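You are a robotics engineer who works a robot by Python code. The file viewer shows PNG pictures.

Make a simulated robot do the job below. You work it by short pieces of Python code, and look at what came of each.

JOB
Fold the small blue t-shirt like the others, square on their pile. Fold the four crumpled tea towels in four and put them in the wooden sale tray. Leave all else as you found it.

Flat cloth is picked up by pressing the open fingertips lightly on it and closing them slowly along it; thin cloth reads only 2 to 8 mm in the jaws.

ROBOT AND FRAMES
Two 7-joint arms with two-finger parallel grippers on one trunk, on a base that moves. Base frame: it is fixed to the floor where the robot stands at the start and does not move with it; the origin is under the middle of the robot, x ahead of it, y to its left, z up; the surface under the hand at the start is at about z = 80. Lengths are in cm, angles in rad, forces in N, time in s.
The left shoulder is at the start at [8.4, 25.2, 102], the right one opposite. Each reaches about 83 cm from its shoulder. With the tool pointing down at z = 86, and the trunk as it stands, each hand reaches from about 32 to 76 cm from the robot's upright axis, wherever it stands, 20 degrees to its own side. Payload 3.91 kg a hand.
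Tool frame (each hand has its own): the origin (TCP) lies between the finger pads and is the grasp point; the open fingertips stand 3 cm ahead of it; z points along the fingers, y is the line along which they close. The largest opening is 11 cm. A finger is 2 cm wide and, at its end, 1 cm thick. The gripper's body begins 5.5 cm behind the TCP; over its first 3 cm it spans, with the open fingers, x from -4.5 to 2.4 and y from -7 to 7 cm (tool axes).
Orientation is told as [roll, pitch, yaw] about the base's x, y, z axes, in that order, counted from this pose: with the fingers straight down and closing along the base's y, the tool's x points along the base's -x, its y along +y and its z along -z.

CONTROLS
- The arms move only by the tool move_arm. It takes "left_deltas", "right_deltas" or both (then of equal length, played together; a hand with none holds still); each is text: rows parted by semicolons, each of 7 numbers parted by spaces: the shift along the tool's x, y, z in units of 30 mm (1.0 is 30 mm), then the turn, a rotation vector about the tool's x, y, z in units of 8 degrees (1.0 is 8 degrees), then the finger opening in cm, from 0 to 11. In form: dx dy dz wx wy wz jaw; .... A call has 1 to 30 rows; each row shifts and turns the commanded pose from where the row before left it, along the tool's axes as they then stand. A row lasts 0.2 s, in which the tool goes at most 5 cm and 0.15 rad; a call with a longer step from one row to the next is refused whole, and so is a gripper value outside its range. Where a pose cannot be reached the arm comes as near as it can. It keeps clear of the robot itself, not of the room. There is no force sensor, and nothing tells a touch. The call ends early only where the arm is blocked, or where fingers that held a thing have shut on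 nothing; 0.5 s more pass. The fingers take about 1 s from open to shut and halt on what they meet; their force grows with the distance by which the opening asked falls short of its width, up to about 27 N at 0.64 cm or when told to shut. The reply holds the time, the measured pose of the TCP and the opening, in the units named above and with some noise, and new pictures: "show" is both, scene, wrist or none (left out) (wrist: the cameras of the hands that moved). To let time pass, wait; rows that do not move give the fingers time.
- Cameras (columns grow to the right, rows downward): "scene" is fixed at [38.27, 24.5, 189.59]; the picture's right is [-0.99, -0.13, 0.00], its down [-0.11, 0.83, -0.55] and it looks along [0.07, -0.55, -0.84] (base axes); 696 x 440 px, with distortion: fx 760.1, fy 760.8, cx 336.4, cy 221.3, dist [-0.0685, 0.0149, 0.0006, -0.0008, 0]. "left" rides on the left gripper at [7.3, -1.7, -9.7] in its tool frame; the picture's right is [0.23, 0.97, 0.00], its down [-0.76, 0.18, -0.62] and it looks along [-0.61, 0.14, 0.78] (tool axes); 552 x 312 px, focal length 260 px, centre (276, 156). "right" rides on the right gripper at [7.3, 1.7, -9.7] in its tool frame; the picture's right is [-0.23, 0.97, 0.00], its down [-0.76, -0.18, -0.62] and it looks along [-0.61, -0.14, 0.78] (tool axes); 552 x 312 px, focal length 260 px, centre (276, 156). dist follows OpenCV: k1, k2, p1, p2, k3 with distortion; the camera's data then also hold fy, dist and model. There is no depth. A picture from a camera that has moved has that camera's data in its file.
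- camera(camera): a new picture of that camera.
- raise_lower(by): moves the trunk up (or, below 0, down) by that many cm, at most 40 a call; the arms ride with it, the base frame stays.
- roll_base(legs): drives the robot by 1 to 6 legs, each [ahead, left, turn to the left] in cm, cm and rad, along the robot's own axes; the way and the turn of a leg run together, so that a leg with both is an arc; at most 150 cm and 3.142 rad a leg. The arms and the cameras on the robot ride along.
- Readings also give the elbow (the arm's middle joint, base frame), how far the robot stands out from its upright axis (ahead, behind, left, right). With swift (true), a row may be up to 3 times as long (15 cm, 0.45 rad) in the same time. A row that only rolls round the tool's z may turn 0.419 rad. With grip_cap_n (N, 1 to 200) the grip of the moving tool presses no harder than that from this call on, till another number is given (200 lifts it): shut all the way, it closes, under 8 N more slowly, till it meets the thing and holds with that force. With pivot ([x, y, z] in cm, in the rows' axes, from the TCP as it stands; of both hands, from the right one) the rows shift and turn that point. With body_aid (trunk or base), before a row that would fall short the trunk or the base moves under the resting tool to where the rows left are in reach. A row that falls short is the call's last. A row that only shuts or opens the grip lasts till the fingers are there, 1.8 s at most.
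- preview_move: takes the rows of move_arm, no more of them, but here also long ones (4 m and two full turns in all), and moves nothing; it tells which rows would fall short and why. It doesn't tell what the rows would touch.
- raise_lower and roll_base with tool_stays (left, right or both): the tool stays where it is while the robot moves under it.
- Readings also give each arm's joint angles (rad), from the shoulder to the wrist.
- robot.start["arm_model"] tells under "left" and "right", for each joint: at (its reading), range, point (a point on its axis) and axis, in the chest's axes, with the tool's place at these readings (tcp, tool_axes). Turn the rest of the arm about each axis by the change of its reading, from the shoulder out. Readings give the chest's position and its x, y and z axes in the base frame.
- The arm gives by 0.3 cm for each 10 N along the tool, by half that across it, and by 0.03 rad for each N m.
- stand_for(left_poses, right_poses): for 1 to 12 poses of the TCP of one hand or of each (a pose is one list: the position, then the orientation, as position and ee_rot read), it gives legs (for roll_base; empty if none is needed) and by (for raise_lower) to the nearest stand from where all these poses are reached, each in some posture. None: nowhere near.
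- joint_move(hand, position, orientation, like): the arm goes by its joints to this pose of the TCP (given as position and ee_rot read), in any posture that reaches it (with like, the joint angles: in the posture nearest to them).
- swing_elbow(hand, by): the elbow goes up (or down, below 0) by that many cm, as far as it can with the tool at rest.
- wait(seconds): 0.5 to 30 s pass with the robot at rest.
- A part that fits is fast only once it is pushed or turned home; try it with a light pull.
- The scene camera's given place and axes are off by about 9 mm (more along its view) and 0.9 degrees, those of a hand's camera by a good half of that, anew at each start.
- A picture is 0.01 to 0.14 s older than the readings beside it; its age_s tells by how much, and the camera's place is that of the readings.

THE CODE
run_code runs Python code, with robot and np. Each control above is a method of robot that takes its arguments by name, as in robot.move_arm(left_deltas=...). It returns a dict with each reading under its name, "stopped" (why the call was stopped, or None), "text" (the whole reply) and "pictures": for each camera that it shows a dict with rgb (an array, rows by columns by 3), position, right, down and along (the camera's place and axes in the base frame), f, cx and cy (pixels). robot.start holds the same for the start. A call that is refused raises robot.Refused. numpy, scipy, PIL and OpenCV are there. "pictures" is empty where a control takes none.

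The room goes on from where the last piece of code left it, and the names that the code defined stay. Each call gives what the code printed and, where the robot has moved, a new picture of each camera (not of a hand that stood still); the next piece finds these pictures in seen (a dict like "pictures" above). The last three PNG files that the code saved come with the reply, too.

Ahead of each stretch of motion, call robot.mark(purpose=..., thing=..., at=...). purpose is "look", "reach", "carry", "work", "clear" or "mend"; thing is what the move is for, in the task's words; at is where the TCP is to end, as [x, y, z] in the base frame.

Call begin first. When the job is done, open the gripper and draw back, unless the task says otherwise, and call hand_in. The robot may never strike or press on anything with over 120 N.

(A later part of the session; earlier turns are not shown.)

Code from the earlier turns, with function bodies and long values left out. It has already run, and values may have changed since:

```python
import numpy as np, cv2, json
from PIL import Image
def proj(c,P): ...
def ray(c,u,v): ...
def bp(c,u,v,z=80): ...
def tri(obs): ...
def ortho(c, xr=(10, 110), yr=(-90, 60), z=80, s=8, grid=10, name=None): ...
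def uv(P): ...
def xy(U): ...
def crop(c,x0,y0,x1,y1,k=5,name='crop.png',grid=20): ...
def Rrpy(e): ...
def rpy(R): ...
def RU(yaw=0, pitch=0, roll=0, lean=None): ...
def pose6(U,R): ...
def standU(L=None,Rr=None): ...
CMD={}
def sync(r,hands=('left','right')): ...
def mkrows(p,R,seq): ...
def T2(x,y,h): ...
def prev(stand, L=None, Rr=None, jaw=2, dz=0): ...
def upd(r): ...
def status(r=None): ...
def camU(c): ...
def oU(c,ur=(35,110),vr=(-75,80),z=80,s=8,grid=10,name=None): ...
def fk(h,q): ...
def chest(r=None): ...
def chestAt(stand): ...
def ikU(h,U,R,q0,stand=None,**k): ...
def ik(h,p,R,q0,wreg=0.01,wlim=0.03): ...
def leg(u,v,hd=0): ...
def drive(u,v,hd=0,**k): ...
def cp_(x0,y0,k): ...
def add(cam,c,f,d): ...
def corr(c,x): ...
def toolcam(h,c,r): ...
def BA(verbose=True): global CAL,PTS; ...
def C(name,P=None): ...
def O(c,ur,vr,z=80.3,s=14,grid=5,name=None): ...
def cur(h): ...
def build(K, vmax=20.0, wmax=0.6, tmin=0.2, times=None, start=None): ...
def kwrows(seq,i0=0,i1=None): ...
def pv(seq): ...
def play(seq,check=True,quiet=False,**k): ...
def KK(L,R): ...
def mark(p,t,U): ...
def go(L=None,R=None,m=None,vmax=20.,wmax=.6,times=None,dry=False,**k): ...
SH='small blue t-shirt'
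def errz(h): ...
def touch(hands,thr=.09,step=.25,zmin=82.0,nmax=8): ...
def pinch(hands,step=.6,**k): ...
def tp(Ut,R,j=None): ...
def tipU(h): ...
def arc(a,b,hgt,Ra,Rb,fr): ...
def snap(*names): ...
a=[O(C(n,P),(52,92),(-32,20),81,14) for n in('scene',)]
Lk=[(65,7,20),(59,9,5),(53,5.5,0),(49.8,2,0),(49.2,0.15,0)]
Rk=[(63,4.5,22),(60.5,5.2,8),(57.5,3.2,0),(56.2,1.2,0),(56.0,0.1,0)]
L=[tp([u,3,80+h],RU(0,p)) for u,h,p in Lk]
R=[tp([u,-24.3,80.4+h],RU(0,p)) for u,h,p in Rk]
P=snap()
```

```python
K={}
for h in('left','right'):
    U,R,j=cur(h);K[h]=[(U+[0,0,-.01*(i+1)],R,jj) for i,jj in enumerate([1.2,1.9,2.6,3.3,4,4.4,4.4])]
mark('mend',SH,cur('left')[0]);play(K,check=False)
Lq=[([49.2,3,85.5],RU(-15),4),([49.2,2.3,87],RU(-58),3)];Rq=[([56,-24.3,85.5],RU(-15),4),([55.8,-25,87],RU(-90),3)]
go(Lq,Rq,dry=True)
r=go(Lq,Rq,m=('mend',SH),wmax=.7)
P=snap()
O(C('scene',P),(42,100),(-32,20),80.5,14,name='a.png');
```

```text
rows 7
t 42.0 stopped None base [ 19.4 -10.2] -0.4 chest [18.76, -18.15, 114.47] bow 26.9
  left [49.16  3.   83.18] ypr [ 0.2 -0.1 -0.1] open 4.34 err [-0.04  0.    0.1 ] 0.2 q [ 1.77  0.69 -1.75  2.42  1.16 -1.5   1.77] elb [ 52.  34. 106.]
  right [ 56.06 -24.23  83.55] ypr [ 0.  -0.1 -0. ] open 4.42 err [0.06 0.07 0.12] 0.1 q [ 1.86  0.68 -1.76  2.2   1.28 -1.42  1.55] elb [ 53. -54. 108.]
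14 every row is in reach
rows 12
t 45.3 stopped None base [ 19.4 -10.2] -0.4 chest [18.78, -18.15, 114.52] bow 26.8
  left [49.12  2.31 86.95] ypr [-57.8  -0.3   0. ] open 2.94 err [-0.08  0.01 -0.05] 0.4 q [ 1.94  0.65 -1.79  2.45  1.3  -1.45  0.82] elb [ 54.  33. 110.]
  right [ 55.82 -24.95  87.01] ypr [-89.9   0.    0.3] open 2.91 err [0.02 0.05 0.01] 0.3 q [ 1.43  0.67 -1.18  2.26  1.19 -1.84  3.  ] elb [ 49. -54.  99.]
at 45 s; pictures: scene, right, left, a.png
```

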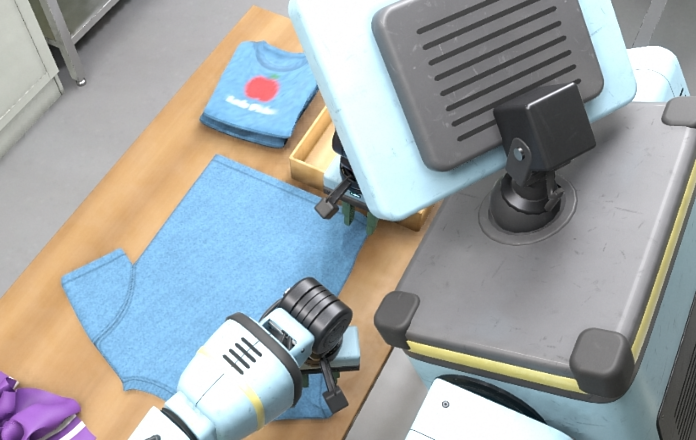

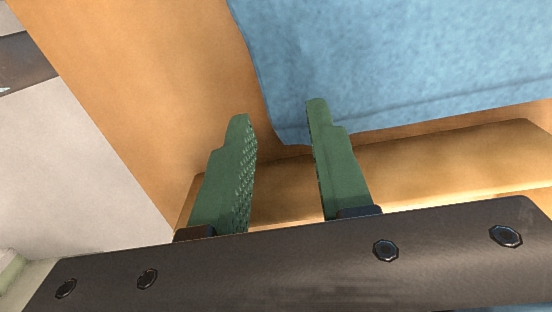

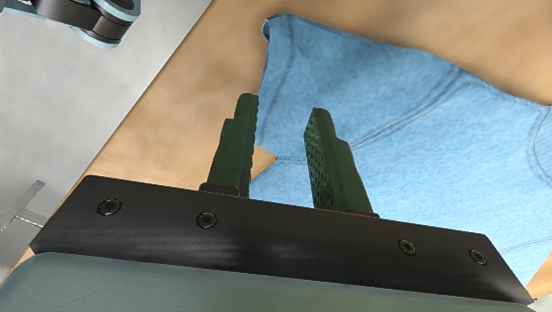

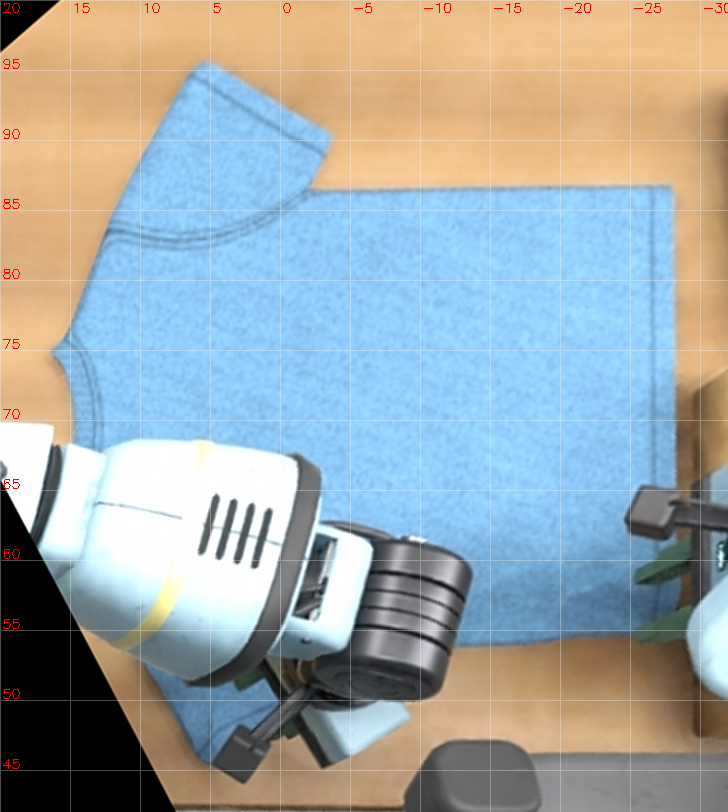

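```python
a=O(C('left',P),(40,62),(-8,14),80.35,30,grid=2);b=O(C('right',P),(46,68),(-34,-12),80.35,30,grid=2)
Image.fromarray(np.hstack([a,b])).save('a.png')
```

```text
at 45 s; pictures: a.png
```

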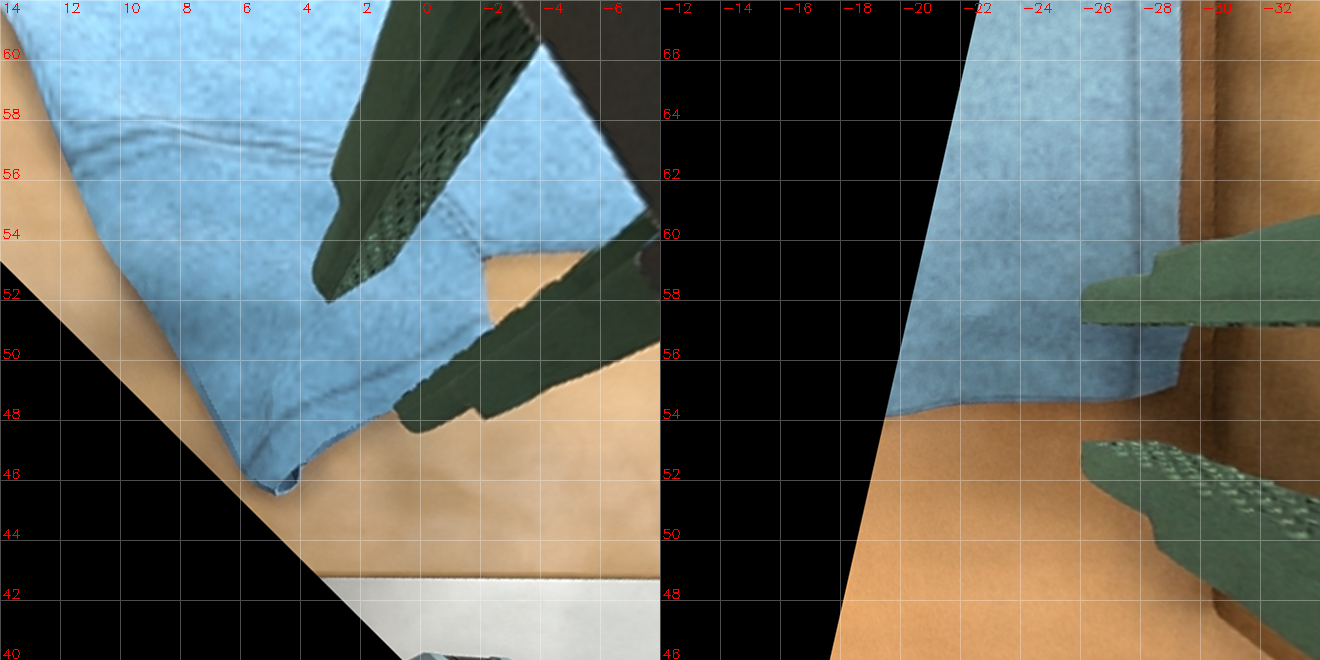

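```python
def pinch(sh,step=.42,**k):
    # sh: hand -> direction (u,v) toward the finger that stays still, or None
    j0=max(CMD[h][2] for h in sh);n=int(np.ceil(j0/step));K={}
    for h,d in sh.items():
        U,R,j=cur(h);d=np.zeros(3) if d is None else np.r_[d[:2],0.]
        K[h]=[(U+d*min(j*(i+1)/n,j-.4)/2,R,j*(1-(i+1)/n)) for i in range(n)]
    return play(K,check=False,**k)
r=go([([49.6,2.87,85],),([49.6,2.87,83.1],)],[([56.6,-26.8,85],),([56.6,-26.8,83.5],)],m=('reach',SH),vmax=[10,5])
touch(['left','right'],step=.2)
P=snap('left','right')
mark('work',SH,cur('left')[0])
r=pinch({'left':(.845,.535),'right':(1,0)})
Q=snap('left','right')
Image.fromarray(np.vstack([np.hstack([crop(X[h],170,20,400,220,3,'t.png') for h in('left','right')]) for X in(P,Q)])).save('a.png');import os;os.remove('t.png')
```

```text
rows 4
t 46.6 stopped None base [ 19.4 -10.2] -0.4 chest [18.74, -18.14, 114.52] bow 26.8
  left [49.57  2.9  83.16] ypr [-57.8  -0.3   0.1] open 2.94 err [-0.03  0.03  0.06] 0.4 q [ 1.86  0.67 -1.85  2.4   1.18 -1.42  0.78] elb [ 53.  33. 108.]
  right [ 56.64 -26.79  83.55] ypr [-89.9   0.    0.3] open 2.91 err [0.04 0.01 0.05] 0.3 q [ 1.37  0.73 -1.21  2.22  1.11 -1.76  2.91] elb [ 47. -56.  98.]
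{'left': (np.float64(83.0), np.float64(0.14)), 'right': (np.float64(83.3), np.float64(0.2))}
rows 8
t 54.1 stopped None base [ 19.4 -10.2] -0.4 chest [18.7, -18.13, 114.55] bow 26.8
  left [50.6   3.47 83.14] ypr [-58.3  -0.2  -0.2] open 0.45 err [-0.1  -0.1   0.14] 0.4 q [ 1.87  0.7  -1.85  2.38  1.2  -1.4   0.72] elb [ 53.  34. 108.]
  right [ 57.92 -26.76  83.54] ypr [-90.    0.3   0.3] open 0.31 err [0.02 0.04 0.24] 0.4 q [ 1.38  0.72 -1.2   2.17  1.12 -1.75  2.88] elb [ 47. -56.  98.]
at 54 s; pictures: scene, right, left, a.png
```

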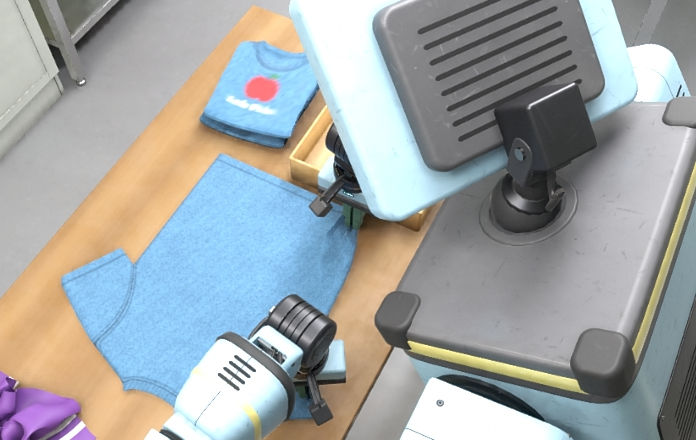

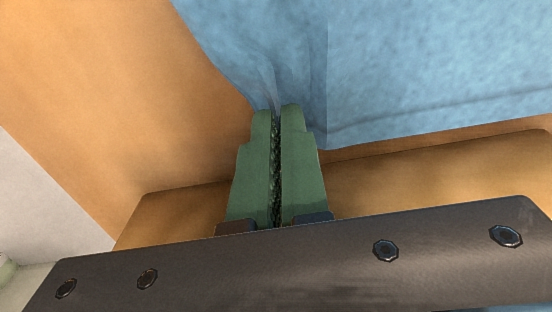

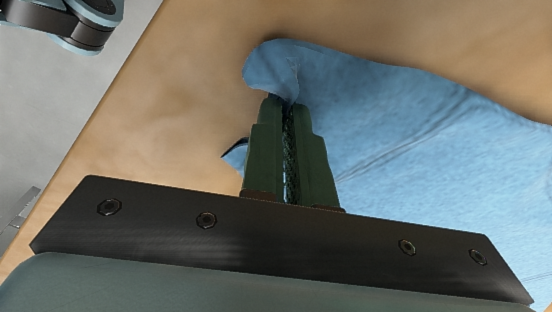

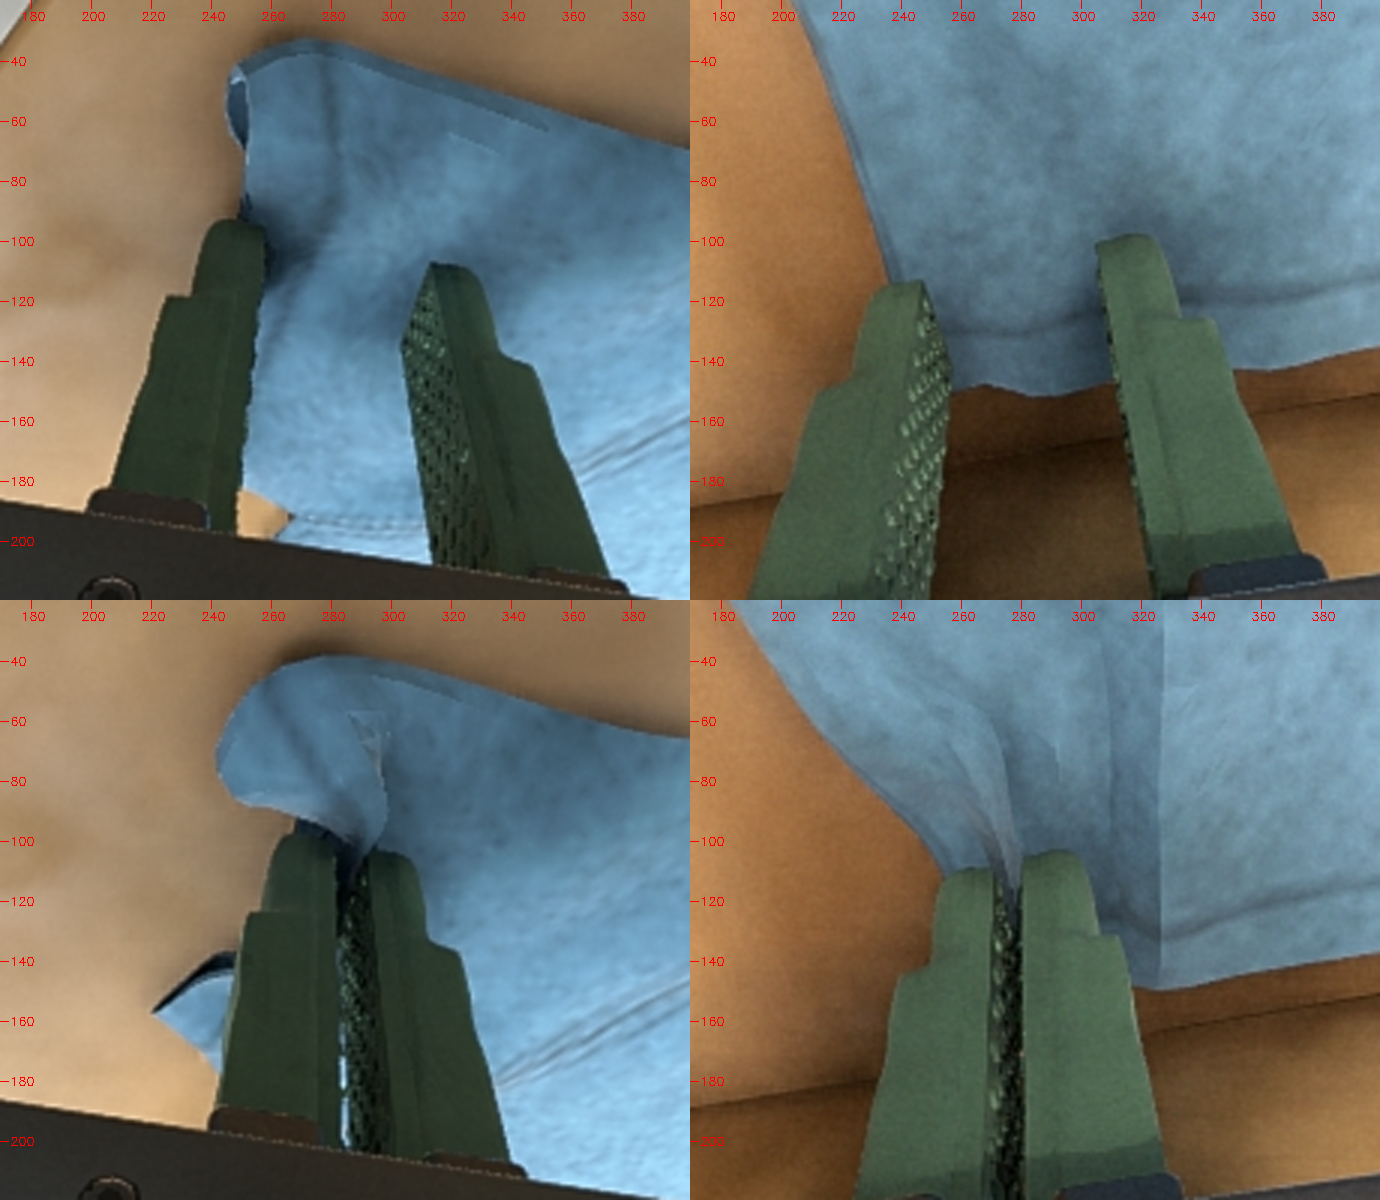

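```python
O(C('scene'),(42,100),(-32,20),80.5,14,name='a.png');
fr=np.linspace(0,1,9)[1:]
L=arc(tipU('left')+[0,0,.2],[69.2,3.6,81.8],6.0,RU(-58),RU(-122,lean=(-32,35)),fr)
R=arc(tipU('right')+[0,0,.3],[63.2,-26.6,82.0],1.7,RU(-90),RU(-90,lean=(0,38)),fr)
go(L,R,vmax=10,dry=True)
r=go(L,R,vmax=10,m=('work',SH))
P=snap()
O(C('scene',P),(52,92),(-32,20),81,18,name='b.png');
```

```text
13 every row is in reach
rows 13
t 57.2 stopped None base [ 19.4 -10.2] -0.4 chest [18.8, -18.17, 114.44] bow 26.9
  left [70.69  2.67 84.2 ] ypr [-1.218e+02  1.000e-01 -3.510e+01] open 0.42 err [ 0.03 -0.02 -0.06] 0.3 q [ 1.9   0.18 -1.8   1.04  1.77 -1.87 -1.25] elb [ 59.  18. 108.]
  right [ 65.   -26.53  84.45] ypr [-89.9   0.  -38.1] open 0.31 err [-0.04  0.07  0.09] 0.2 q [ 1.72  0.46 -1.49  1.35  1.82 -1.87  2.49] elb [ 55. -48. 104.]
at 57 s; pictures: scene, right, left, a.png, b.png
```

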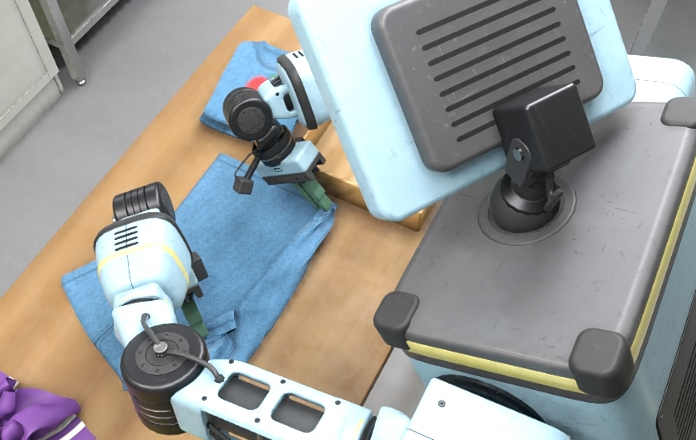

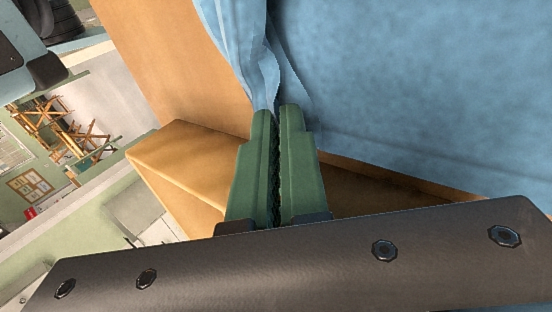

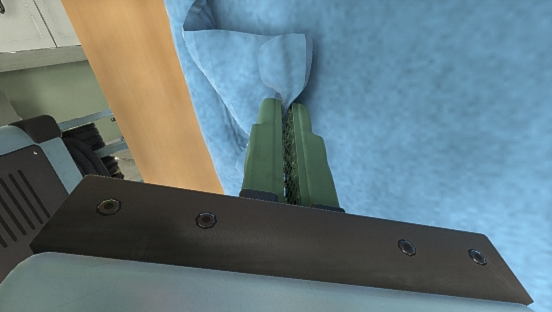

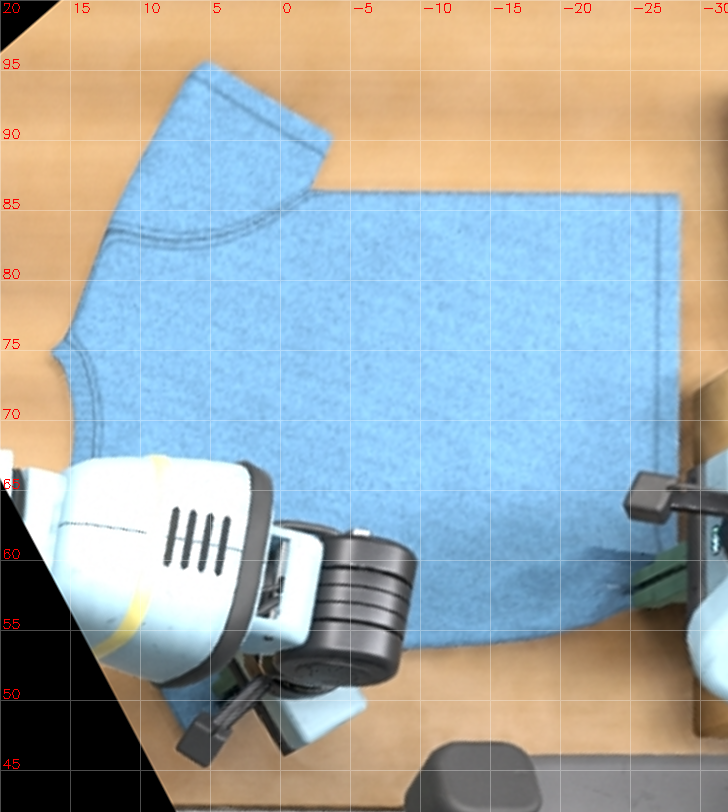

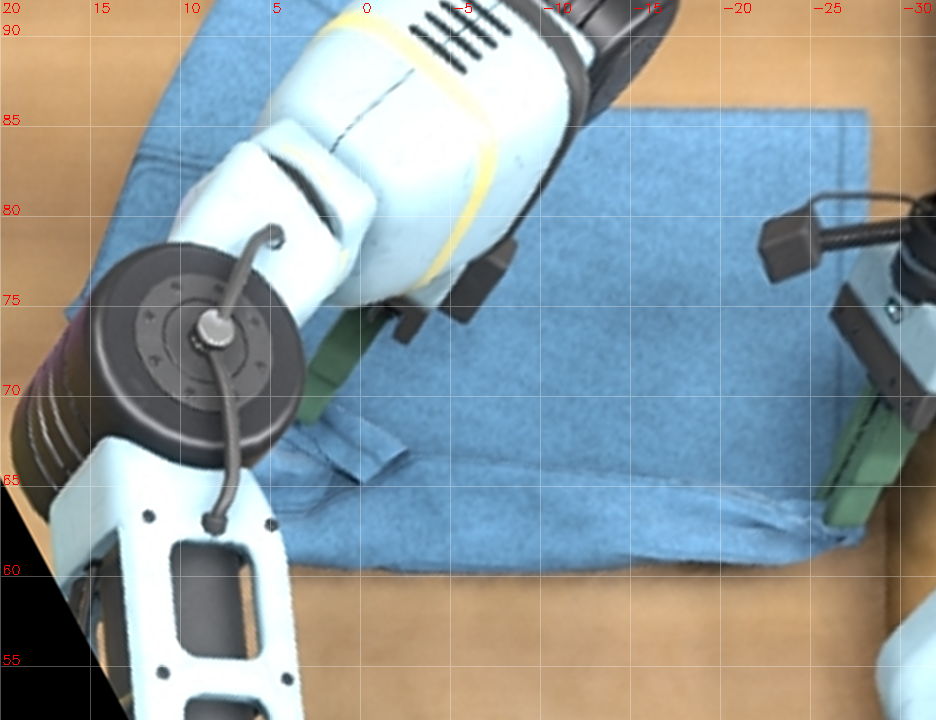

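```python
r=go([tp([71.2,3.6,81.8],RU(-122,lean=(-32,33)))],[tp([63.7,-26.7,81.9],RU(-90,lean=(0,40)))],vmax=5,m=('work',SH))
P=snap()
O(C('scene',P),(52,92),(-32,20),81,18,name='b.png');crop(P['left'],100,0,420,220,4,'a.png');crop(P['right'],150,0,420,220,4,'c.png');
```

```text
rows 2
t 58.5 stopped None base [ 19.4 -10.2] -0.4 chest [18.71, -18.12, 114.6] bow 26.8
  left [72.55  2.73 84.25] ypr [-122.2   -0.   -33. ] open 0.42 err [-0.04 -0.   -0.07] 0.2 q [ 1.9   0.15 -1.8   0.95  1.75 -1.85 -1.32] elb [ 59.  17. 108.]
  right [ 65.68 -26.61  84.28] ypr [-89.9   0.1 -39.9] open 0.31 err [0.05 0.09 0.08] 0.2 q [ 1.75  0.44 -1.56  1.27  1.88 -1.86  2.44] elb [ 56. -47. 105.]
at 59 s; pictures: scene, right, left, b.png, a.png, c.png
```

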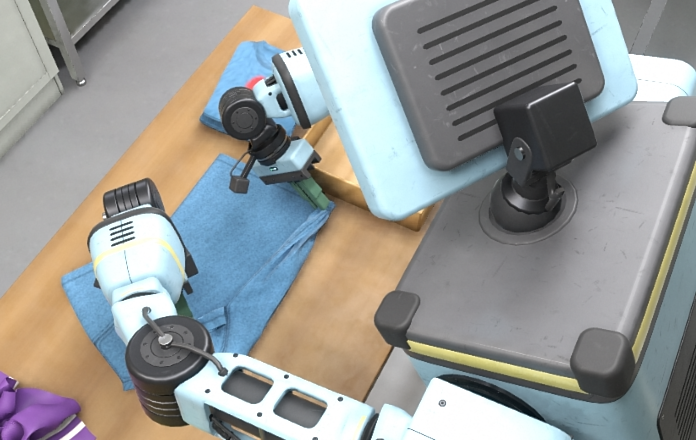

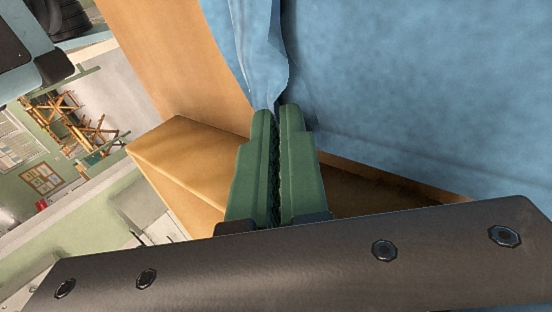

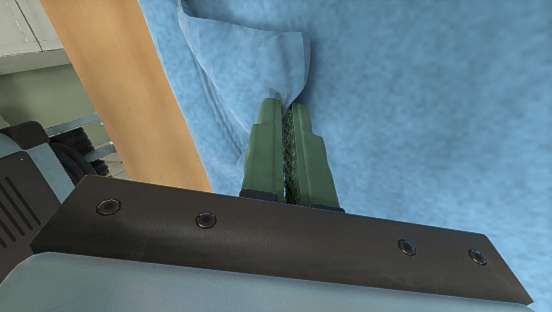

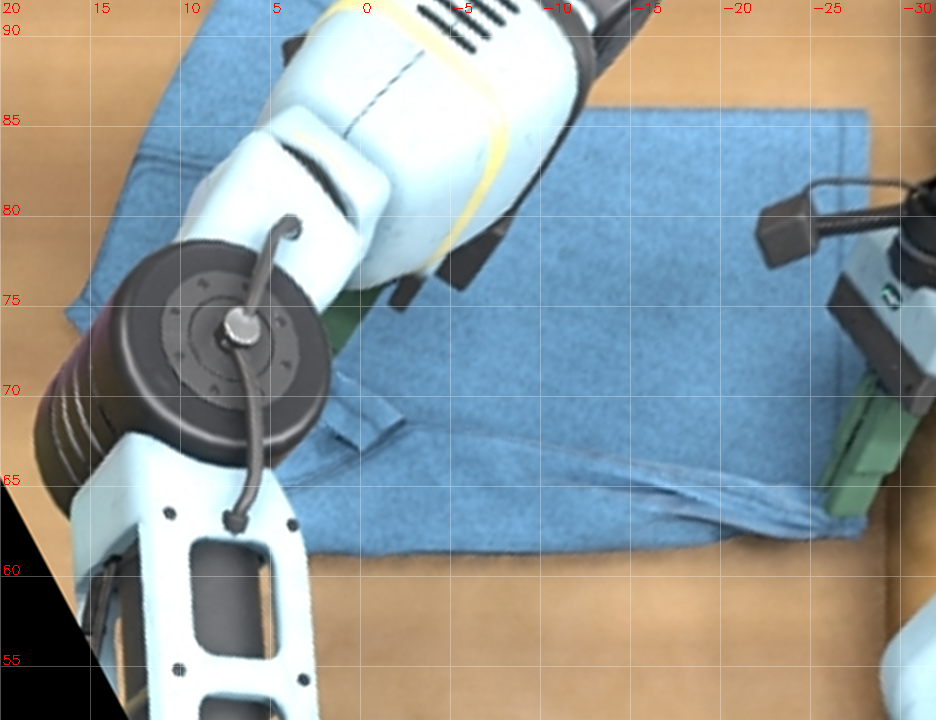

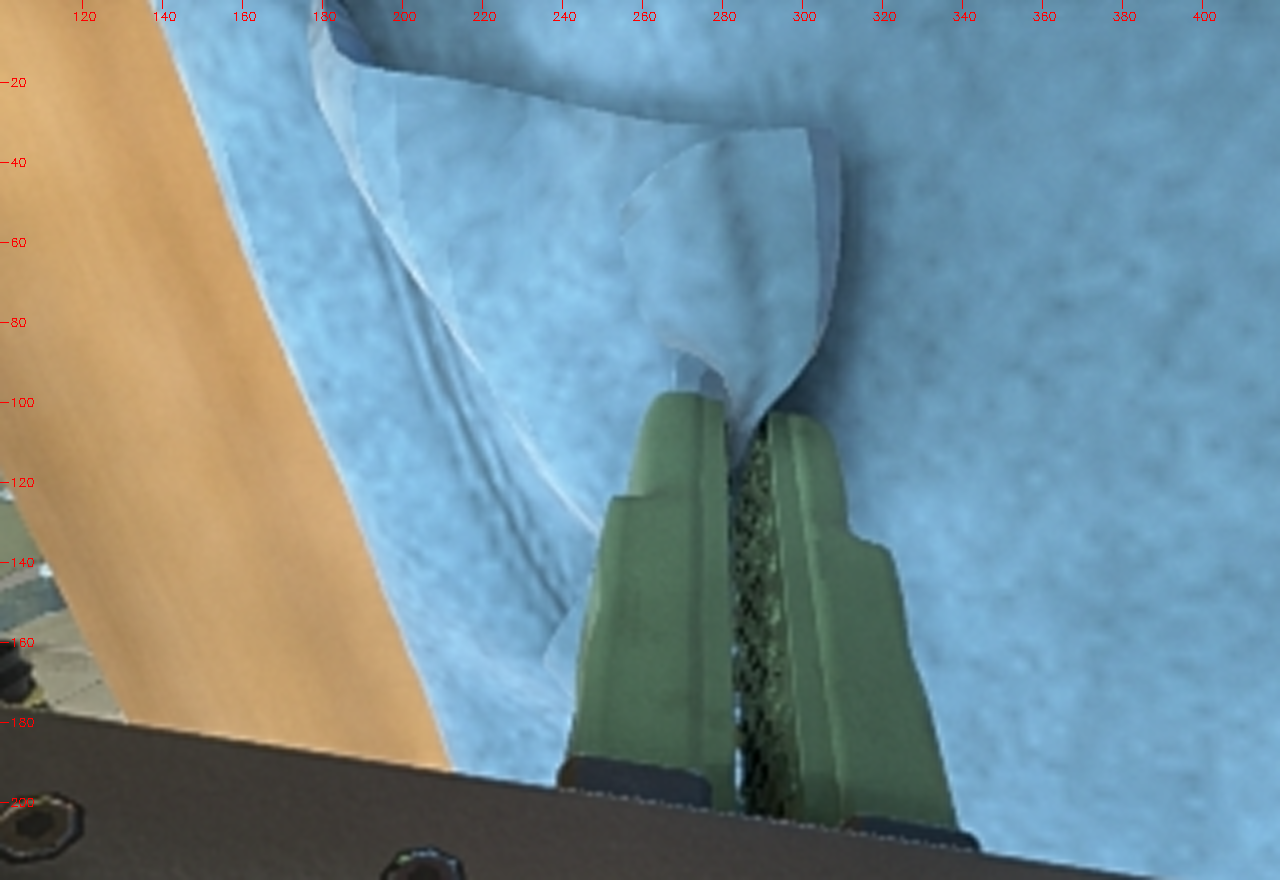

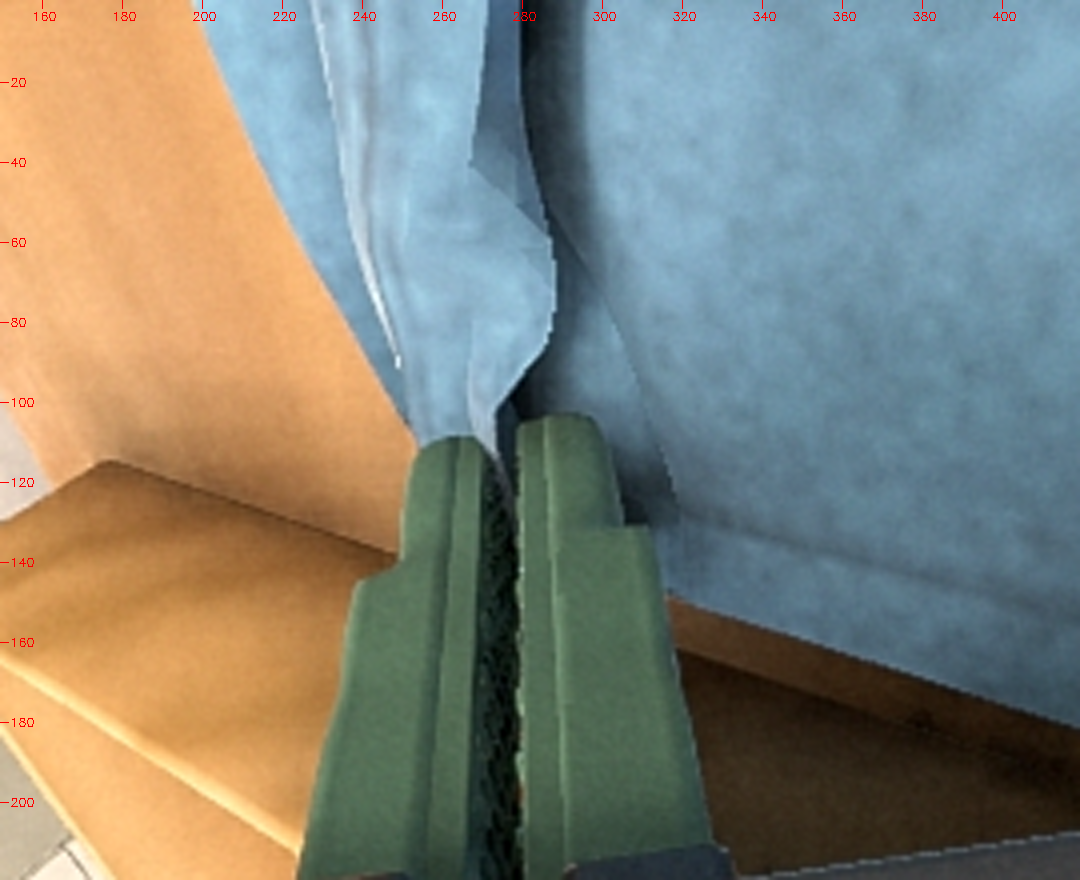

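```python
RL=RU(-122,lean=(-32,33));RR=RU(-90,lean=(0,40))
seq={'left':[tp([71.4,3.5,82.0],RL,1.2),tp([71.8,3.3,82.2],RL,2),tp([72.4,3,82.3],RL,2.2),tp([73.3,2.5,82.4],RL,2.2),tp([74.2,2,83],RL,2.2)],
'right':[tp([63.9,-26.7,82.1],RR,1.2),tp([64.3,-26.7,82.4],RR,2),tp([65,-26.7,82.5],RR,2.2),tp([66,-26.7,82.6],RR,2.2),tp([67,-26.7,83.2],RR,2.2)]}
mark('clear',SH,[76,0,92]);r=play(seq)
r=go([([76,2,89],RU(-110,lean=(-32,20)),3),([74,9,96],RU(-80),3)],[([69.5,-26,89],RU(-80,lean=(0,28)),3),([72,-26,95],RU(-40),3)],wmax=.7)
P=snap()
O(C('scene',P),(52,100),(-32,20),81,18,name='b.png');
```

```text
rows 5
t 60.4 stopped None base [ 19.4 -10.2] -0.4 chest [18.73, -18.13, 114.56] bow 26.8
  left [75.53  1.13 85.41] ypr [-122.2    0.   -32.9] open 2.02 err [-0.06 -0.   -0.11] 0.2 q [ 1.9  -0.01 -1.79  0.64  1.72 -1.9  -1.48] elb [ 59.  11. 109.]
  right [ 68.93 -26.62  85.58] ypr [-89.9   0.2 -39.9] open 2.21 err [0.   0.08 0.08] 0.3 q [ 1.82  0.36 -1.61  1.09  1.92 -1.89  2.34] elb [ 57. -45. 107.]
rows 9
t 62.7 stopped None base [ 19.4 -10.2] -0.4 chest [18.79, -18.15, 114.43] bow 26.9
  left [74.06  9.02 95.95] ypr [-79.8  -0.2   0. ] open 2.83 err [ 0.06  0.02 -0.05] 0.3 q [ 2.15  0.66 -1.69  1.62  1.66 -1.52 -0.43] elb [ 54.  33. 116.]
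  right [ 72.   -25.85  95.06] ypr [-39.6  -0.4   0.3] open 2.83 err [-0.    0.15  0.06] 0.6 q [ 2.01  0.58 -1.52  1.68  1.54 -1.61  1.78] elb [ 55. -52. 113.]
at 63 s; pictures: scene, right, left, b.png
```

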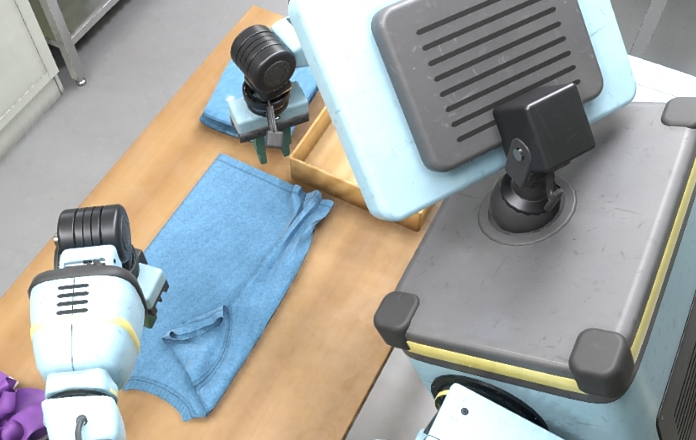

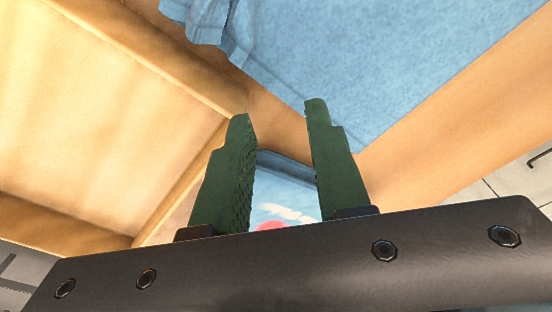

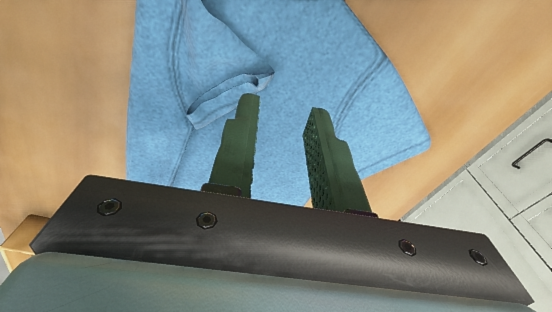

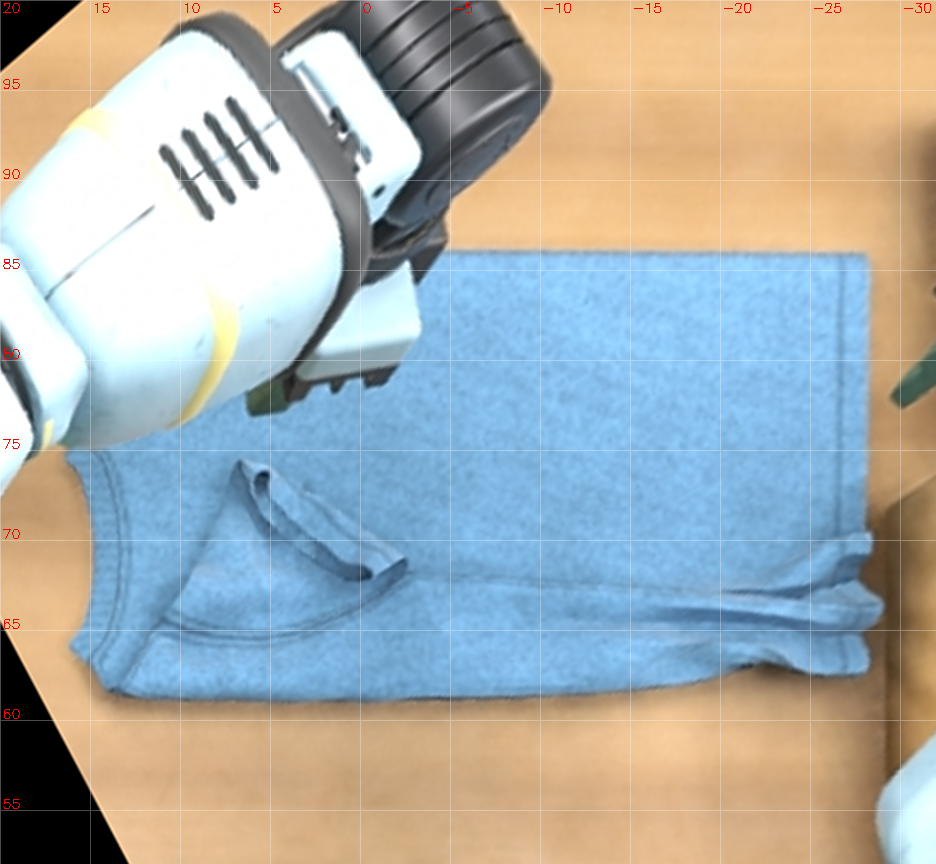

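```python
crop(P['scene'],240,150,360,270,8,'a.png');crop(P['right'],130,0,300,100,7,'b.png');crop(P['left'],110,0,330,190,5,'c.png')
for u0 in (26,29,32):
    print(u0,prev((u0,-10,0),[([91.3,2,88],RU(-122)),([90.3,2.5,83],RU(-122)),([80,2.5,90],RU(-90)),([68,2,84.5],RU(-58,lean=(212,45)))],[([84,-26,88],RU(0)),([84,-26,88],RU(90)),([83,-26,83],RU(90)),([74,-26,84.5],RU(90,lean=(180,45)))]))
```

```text
26 every row is in reach
29 every row is in reach
32 every row is in reach
at 63 s; pictures: scene, a.png, b.png, c.png
```

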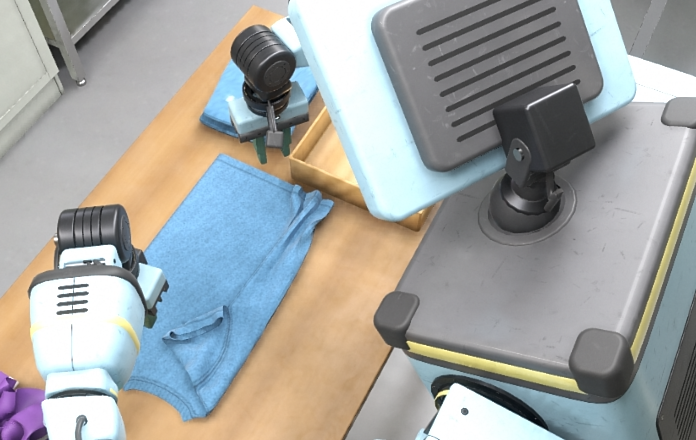

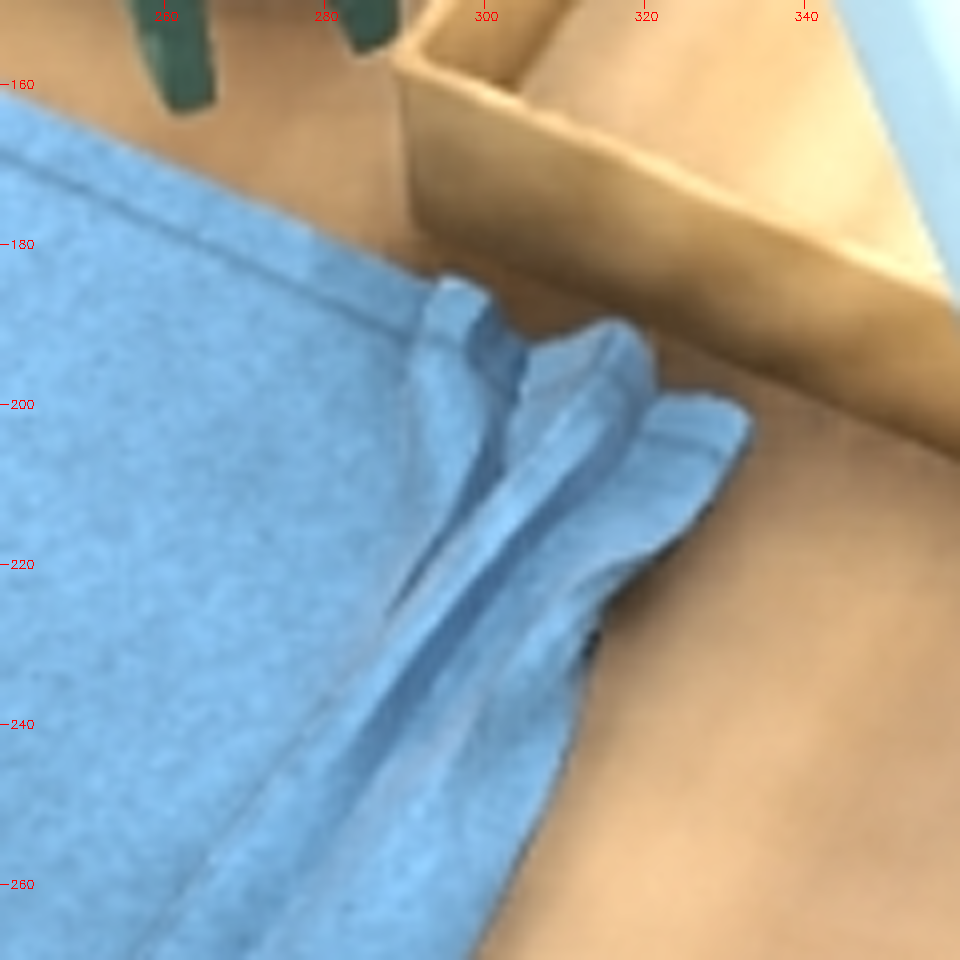

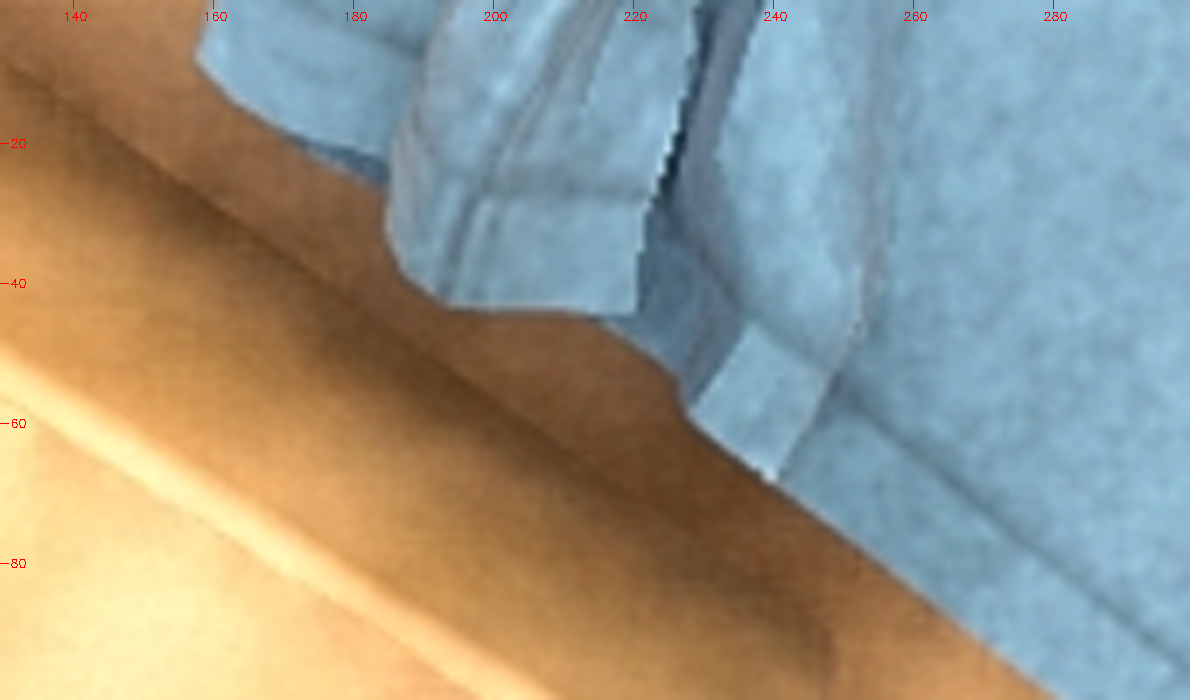

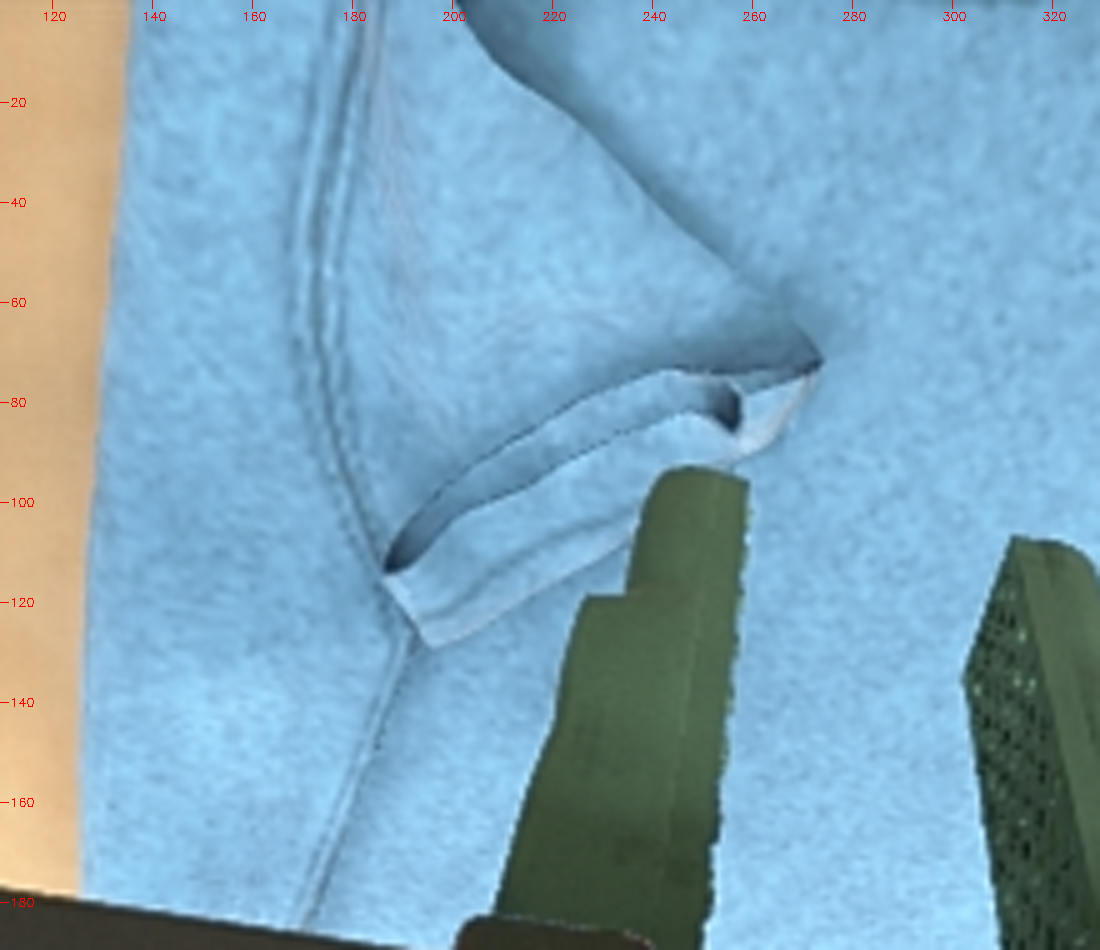

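```python
cl=C('left',P);cs=C('scene',P)
a=O(cl,(60,82),(-8,14),81,30,grid=2);b=O(cs,(60,82),(-8,14),81,30,grid=2)
Image.fromarray(np.hstack([a,b])).save('a.png')
```

```text
at 63 s; pictures: a.png
```

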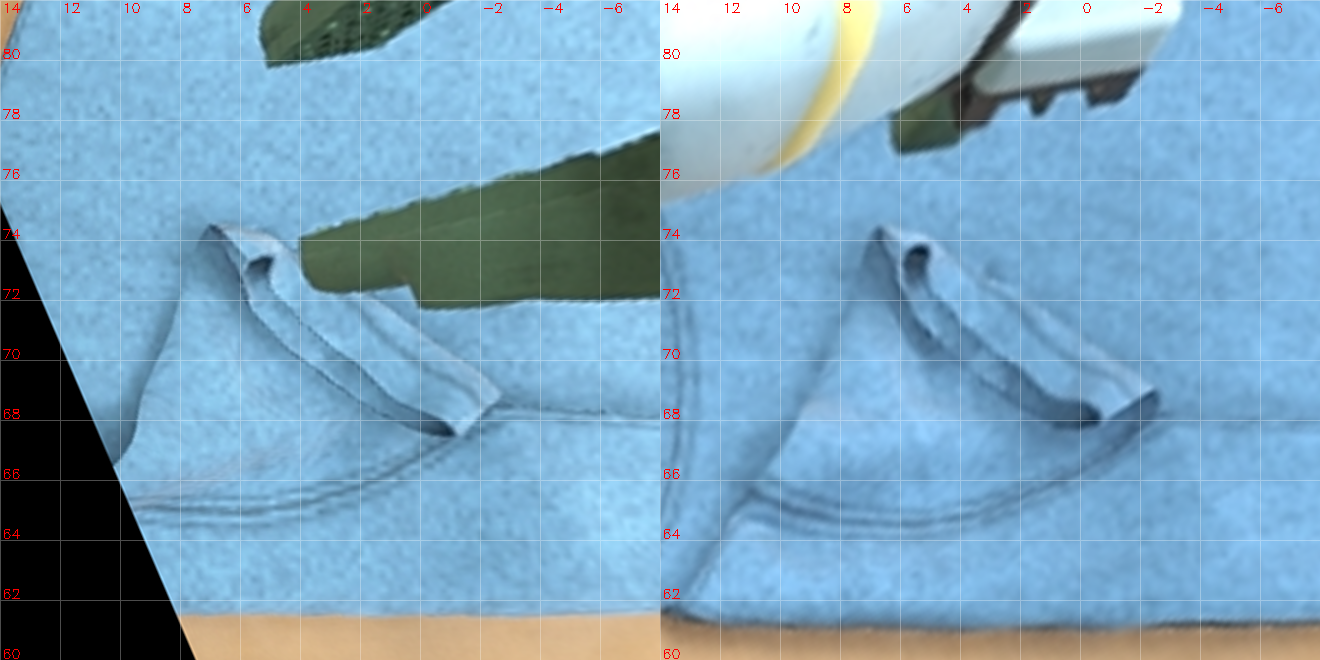

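```python
Ry=RU(-37)
L=[([68.5,5,89],RU(-45),3),([67.3,3.9,84.9],Ry,3),([67.9,3.5,83.95],Ry,3),([71,1.2,83.85],Ry,3),([74.2,-1.2,83.85],Ry,3),([76,-1.5,86],RU(-42),3),([78,2,91],RU(-70),3)]
R=[([72,-26,95],RU(-20),2.4),([72,-26,95],RU(0),2.4),([72,-26,95],RU(10)),([73,-26,94],RU(35)),([74,-26,93],RU(60)),([74.5,-26,92.5],RU(72)),([75,-26,92],RU(90))]
r=go(L,R,vmax=[14,10,6,6,6,8,12],wmax=.7,m=('work',SH))
P=snap()
O(C('scene',P),(52,100),(-32,20),81,18,name='b.png');
```

```text
rows 20
t 67.1 stopped None base [ 19.4 -10.2] -0.4 chest [18.79, -18.15, 114.38] bow 26.9
  left [78.08  1.98 90.99] ypr [-70.   -0.1  -0.2] open 2.83 err [ 0.08 -0.02 -0.01] 0.2 q [ 2.05  0.4  -1.7   1.34  1.61 -1.45 -0.28] elb [ 58.  25. 114.]
  right [ 75.03 -25.89  92.11] ypr [90.1  0.1 -0.1] open 2.52 err [0.03 0.11 0.11] 0.2 q [ 1.98  0.53 -1.56  1.53  1.52 -1.55 -0.58] elb [ 56. -50. 112.]
at 67 s; pictures: scene, right, left, b.png
```

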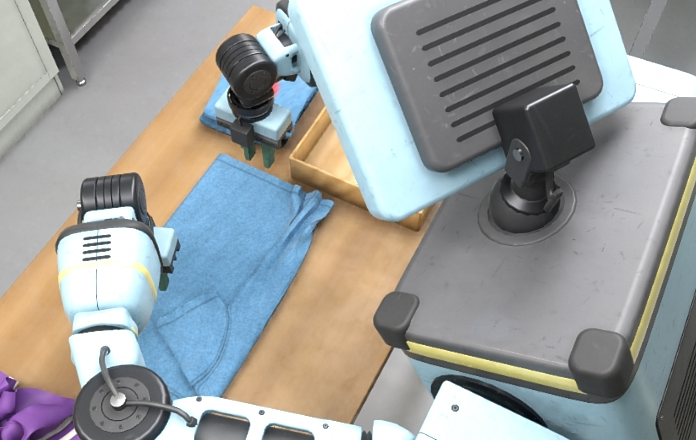

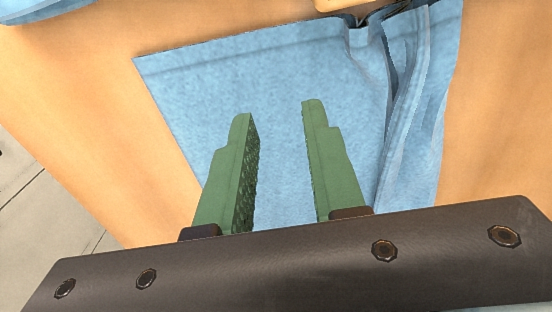

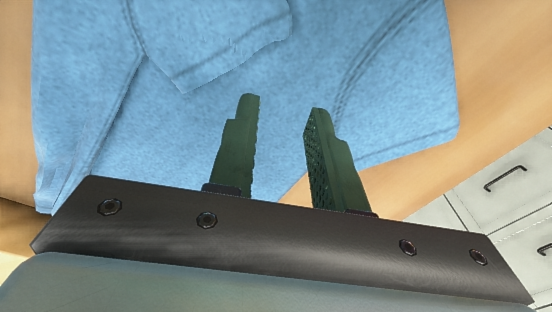

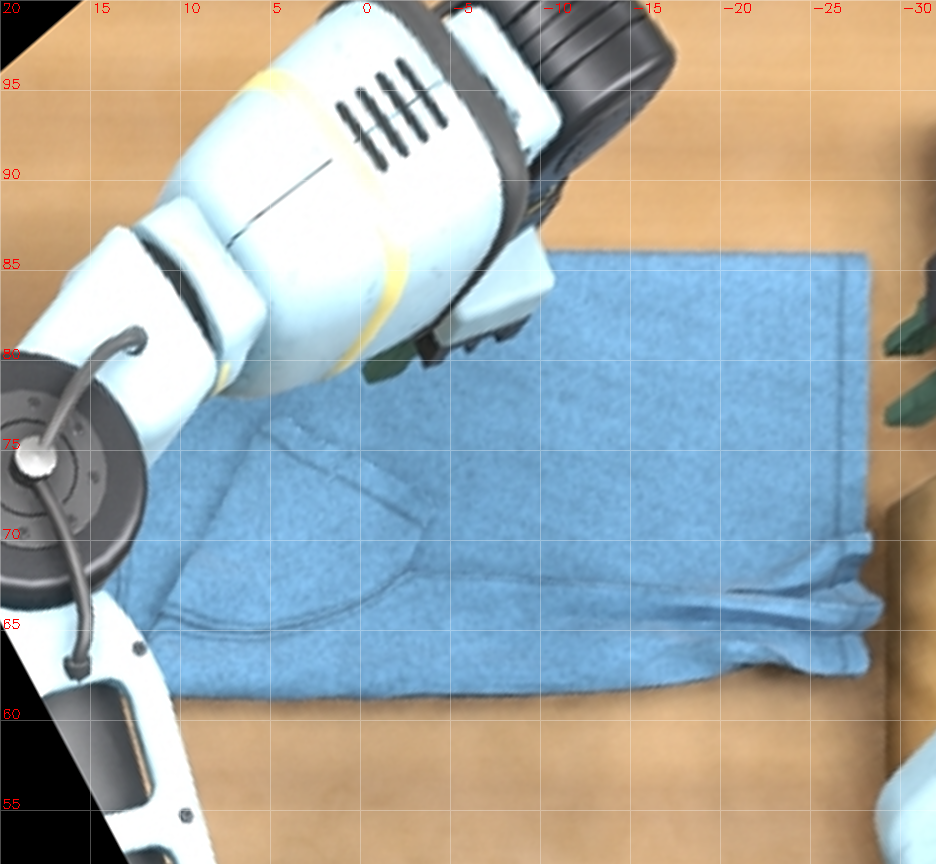

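```python
crop(P['right'],300,0,500,200,6,'a.png');O(C('right',P),(58,90),(-32,-8),80.8,28,grid=2,name='b.png');
```

```text
at 67 s; pictures: a.png, b.png
```

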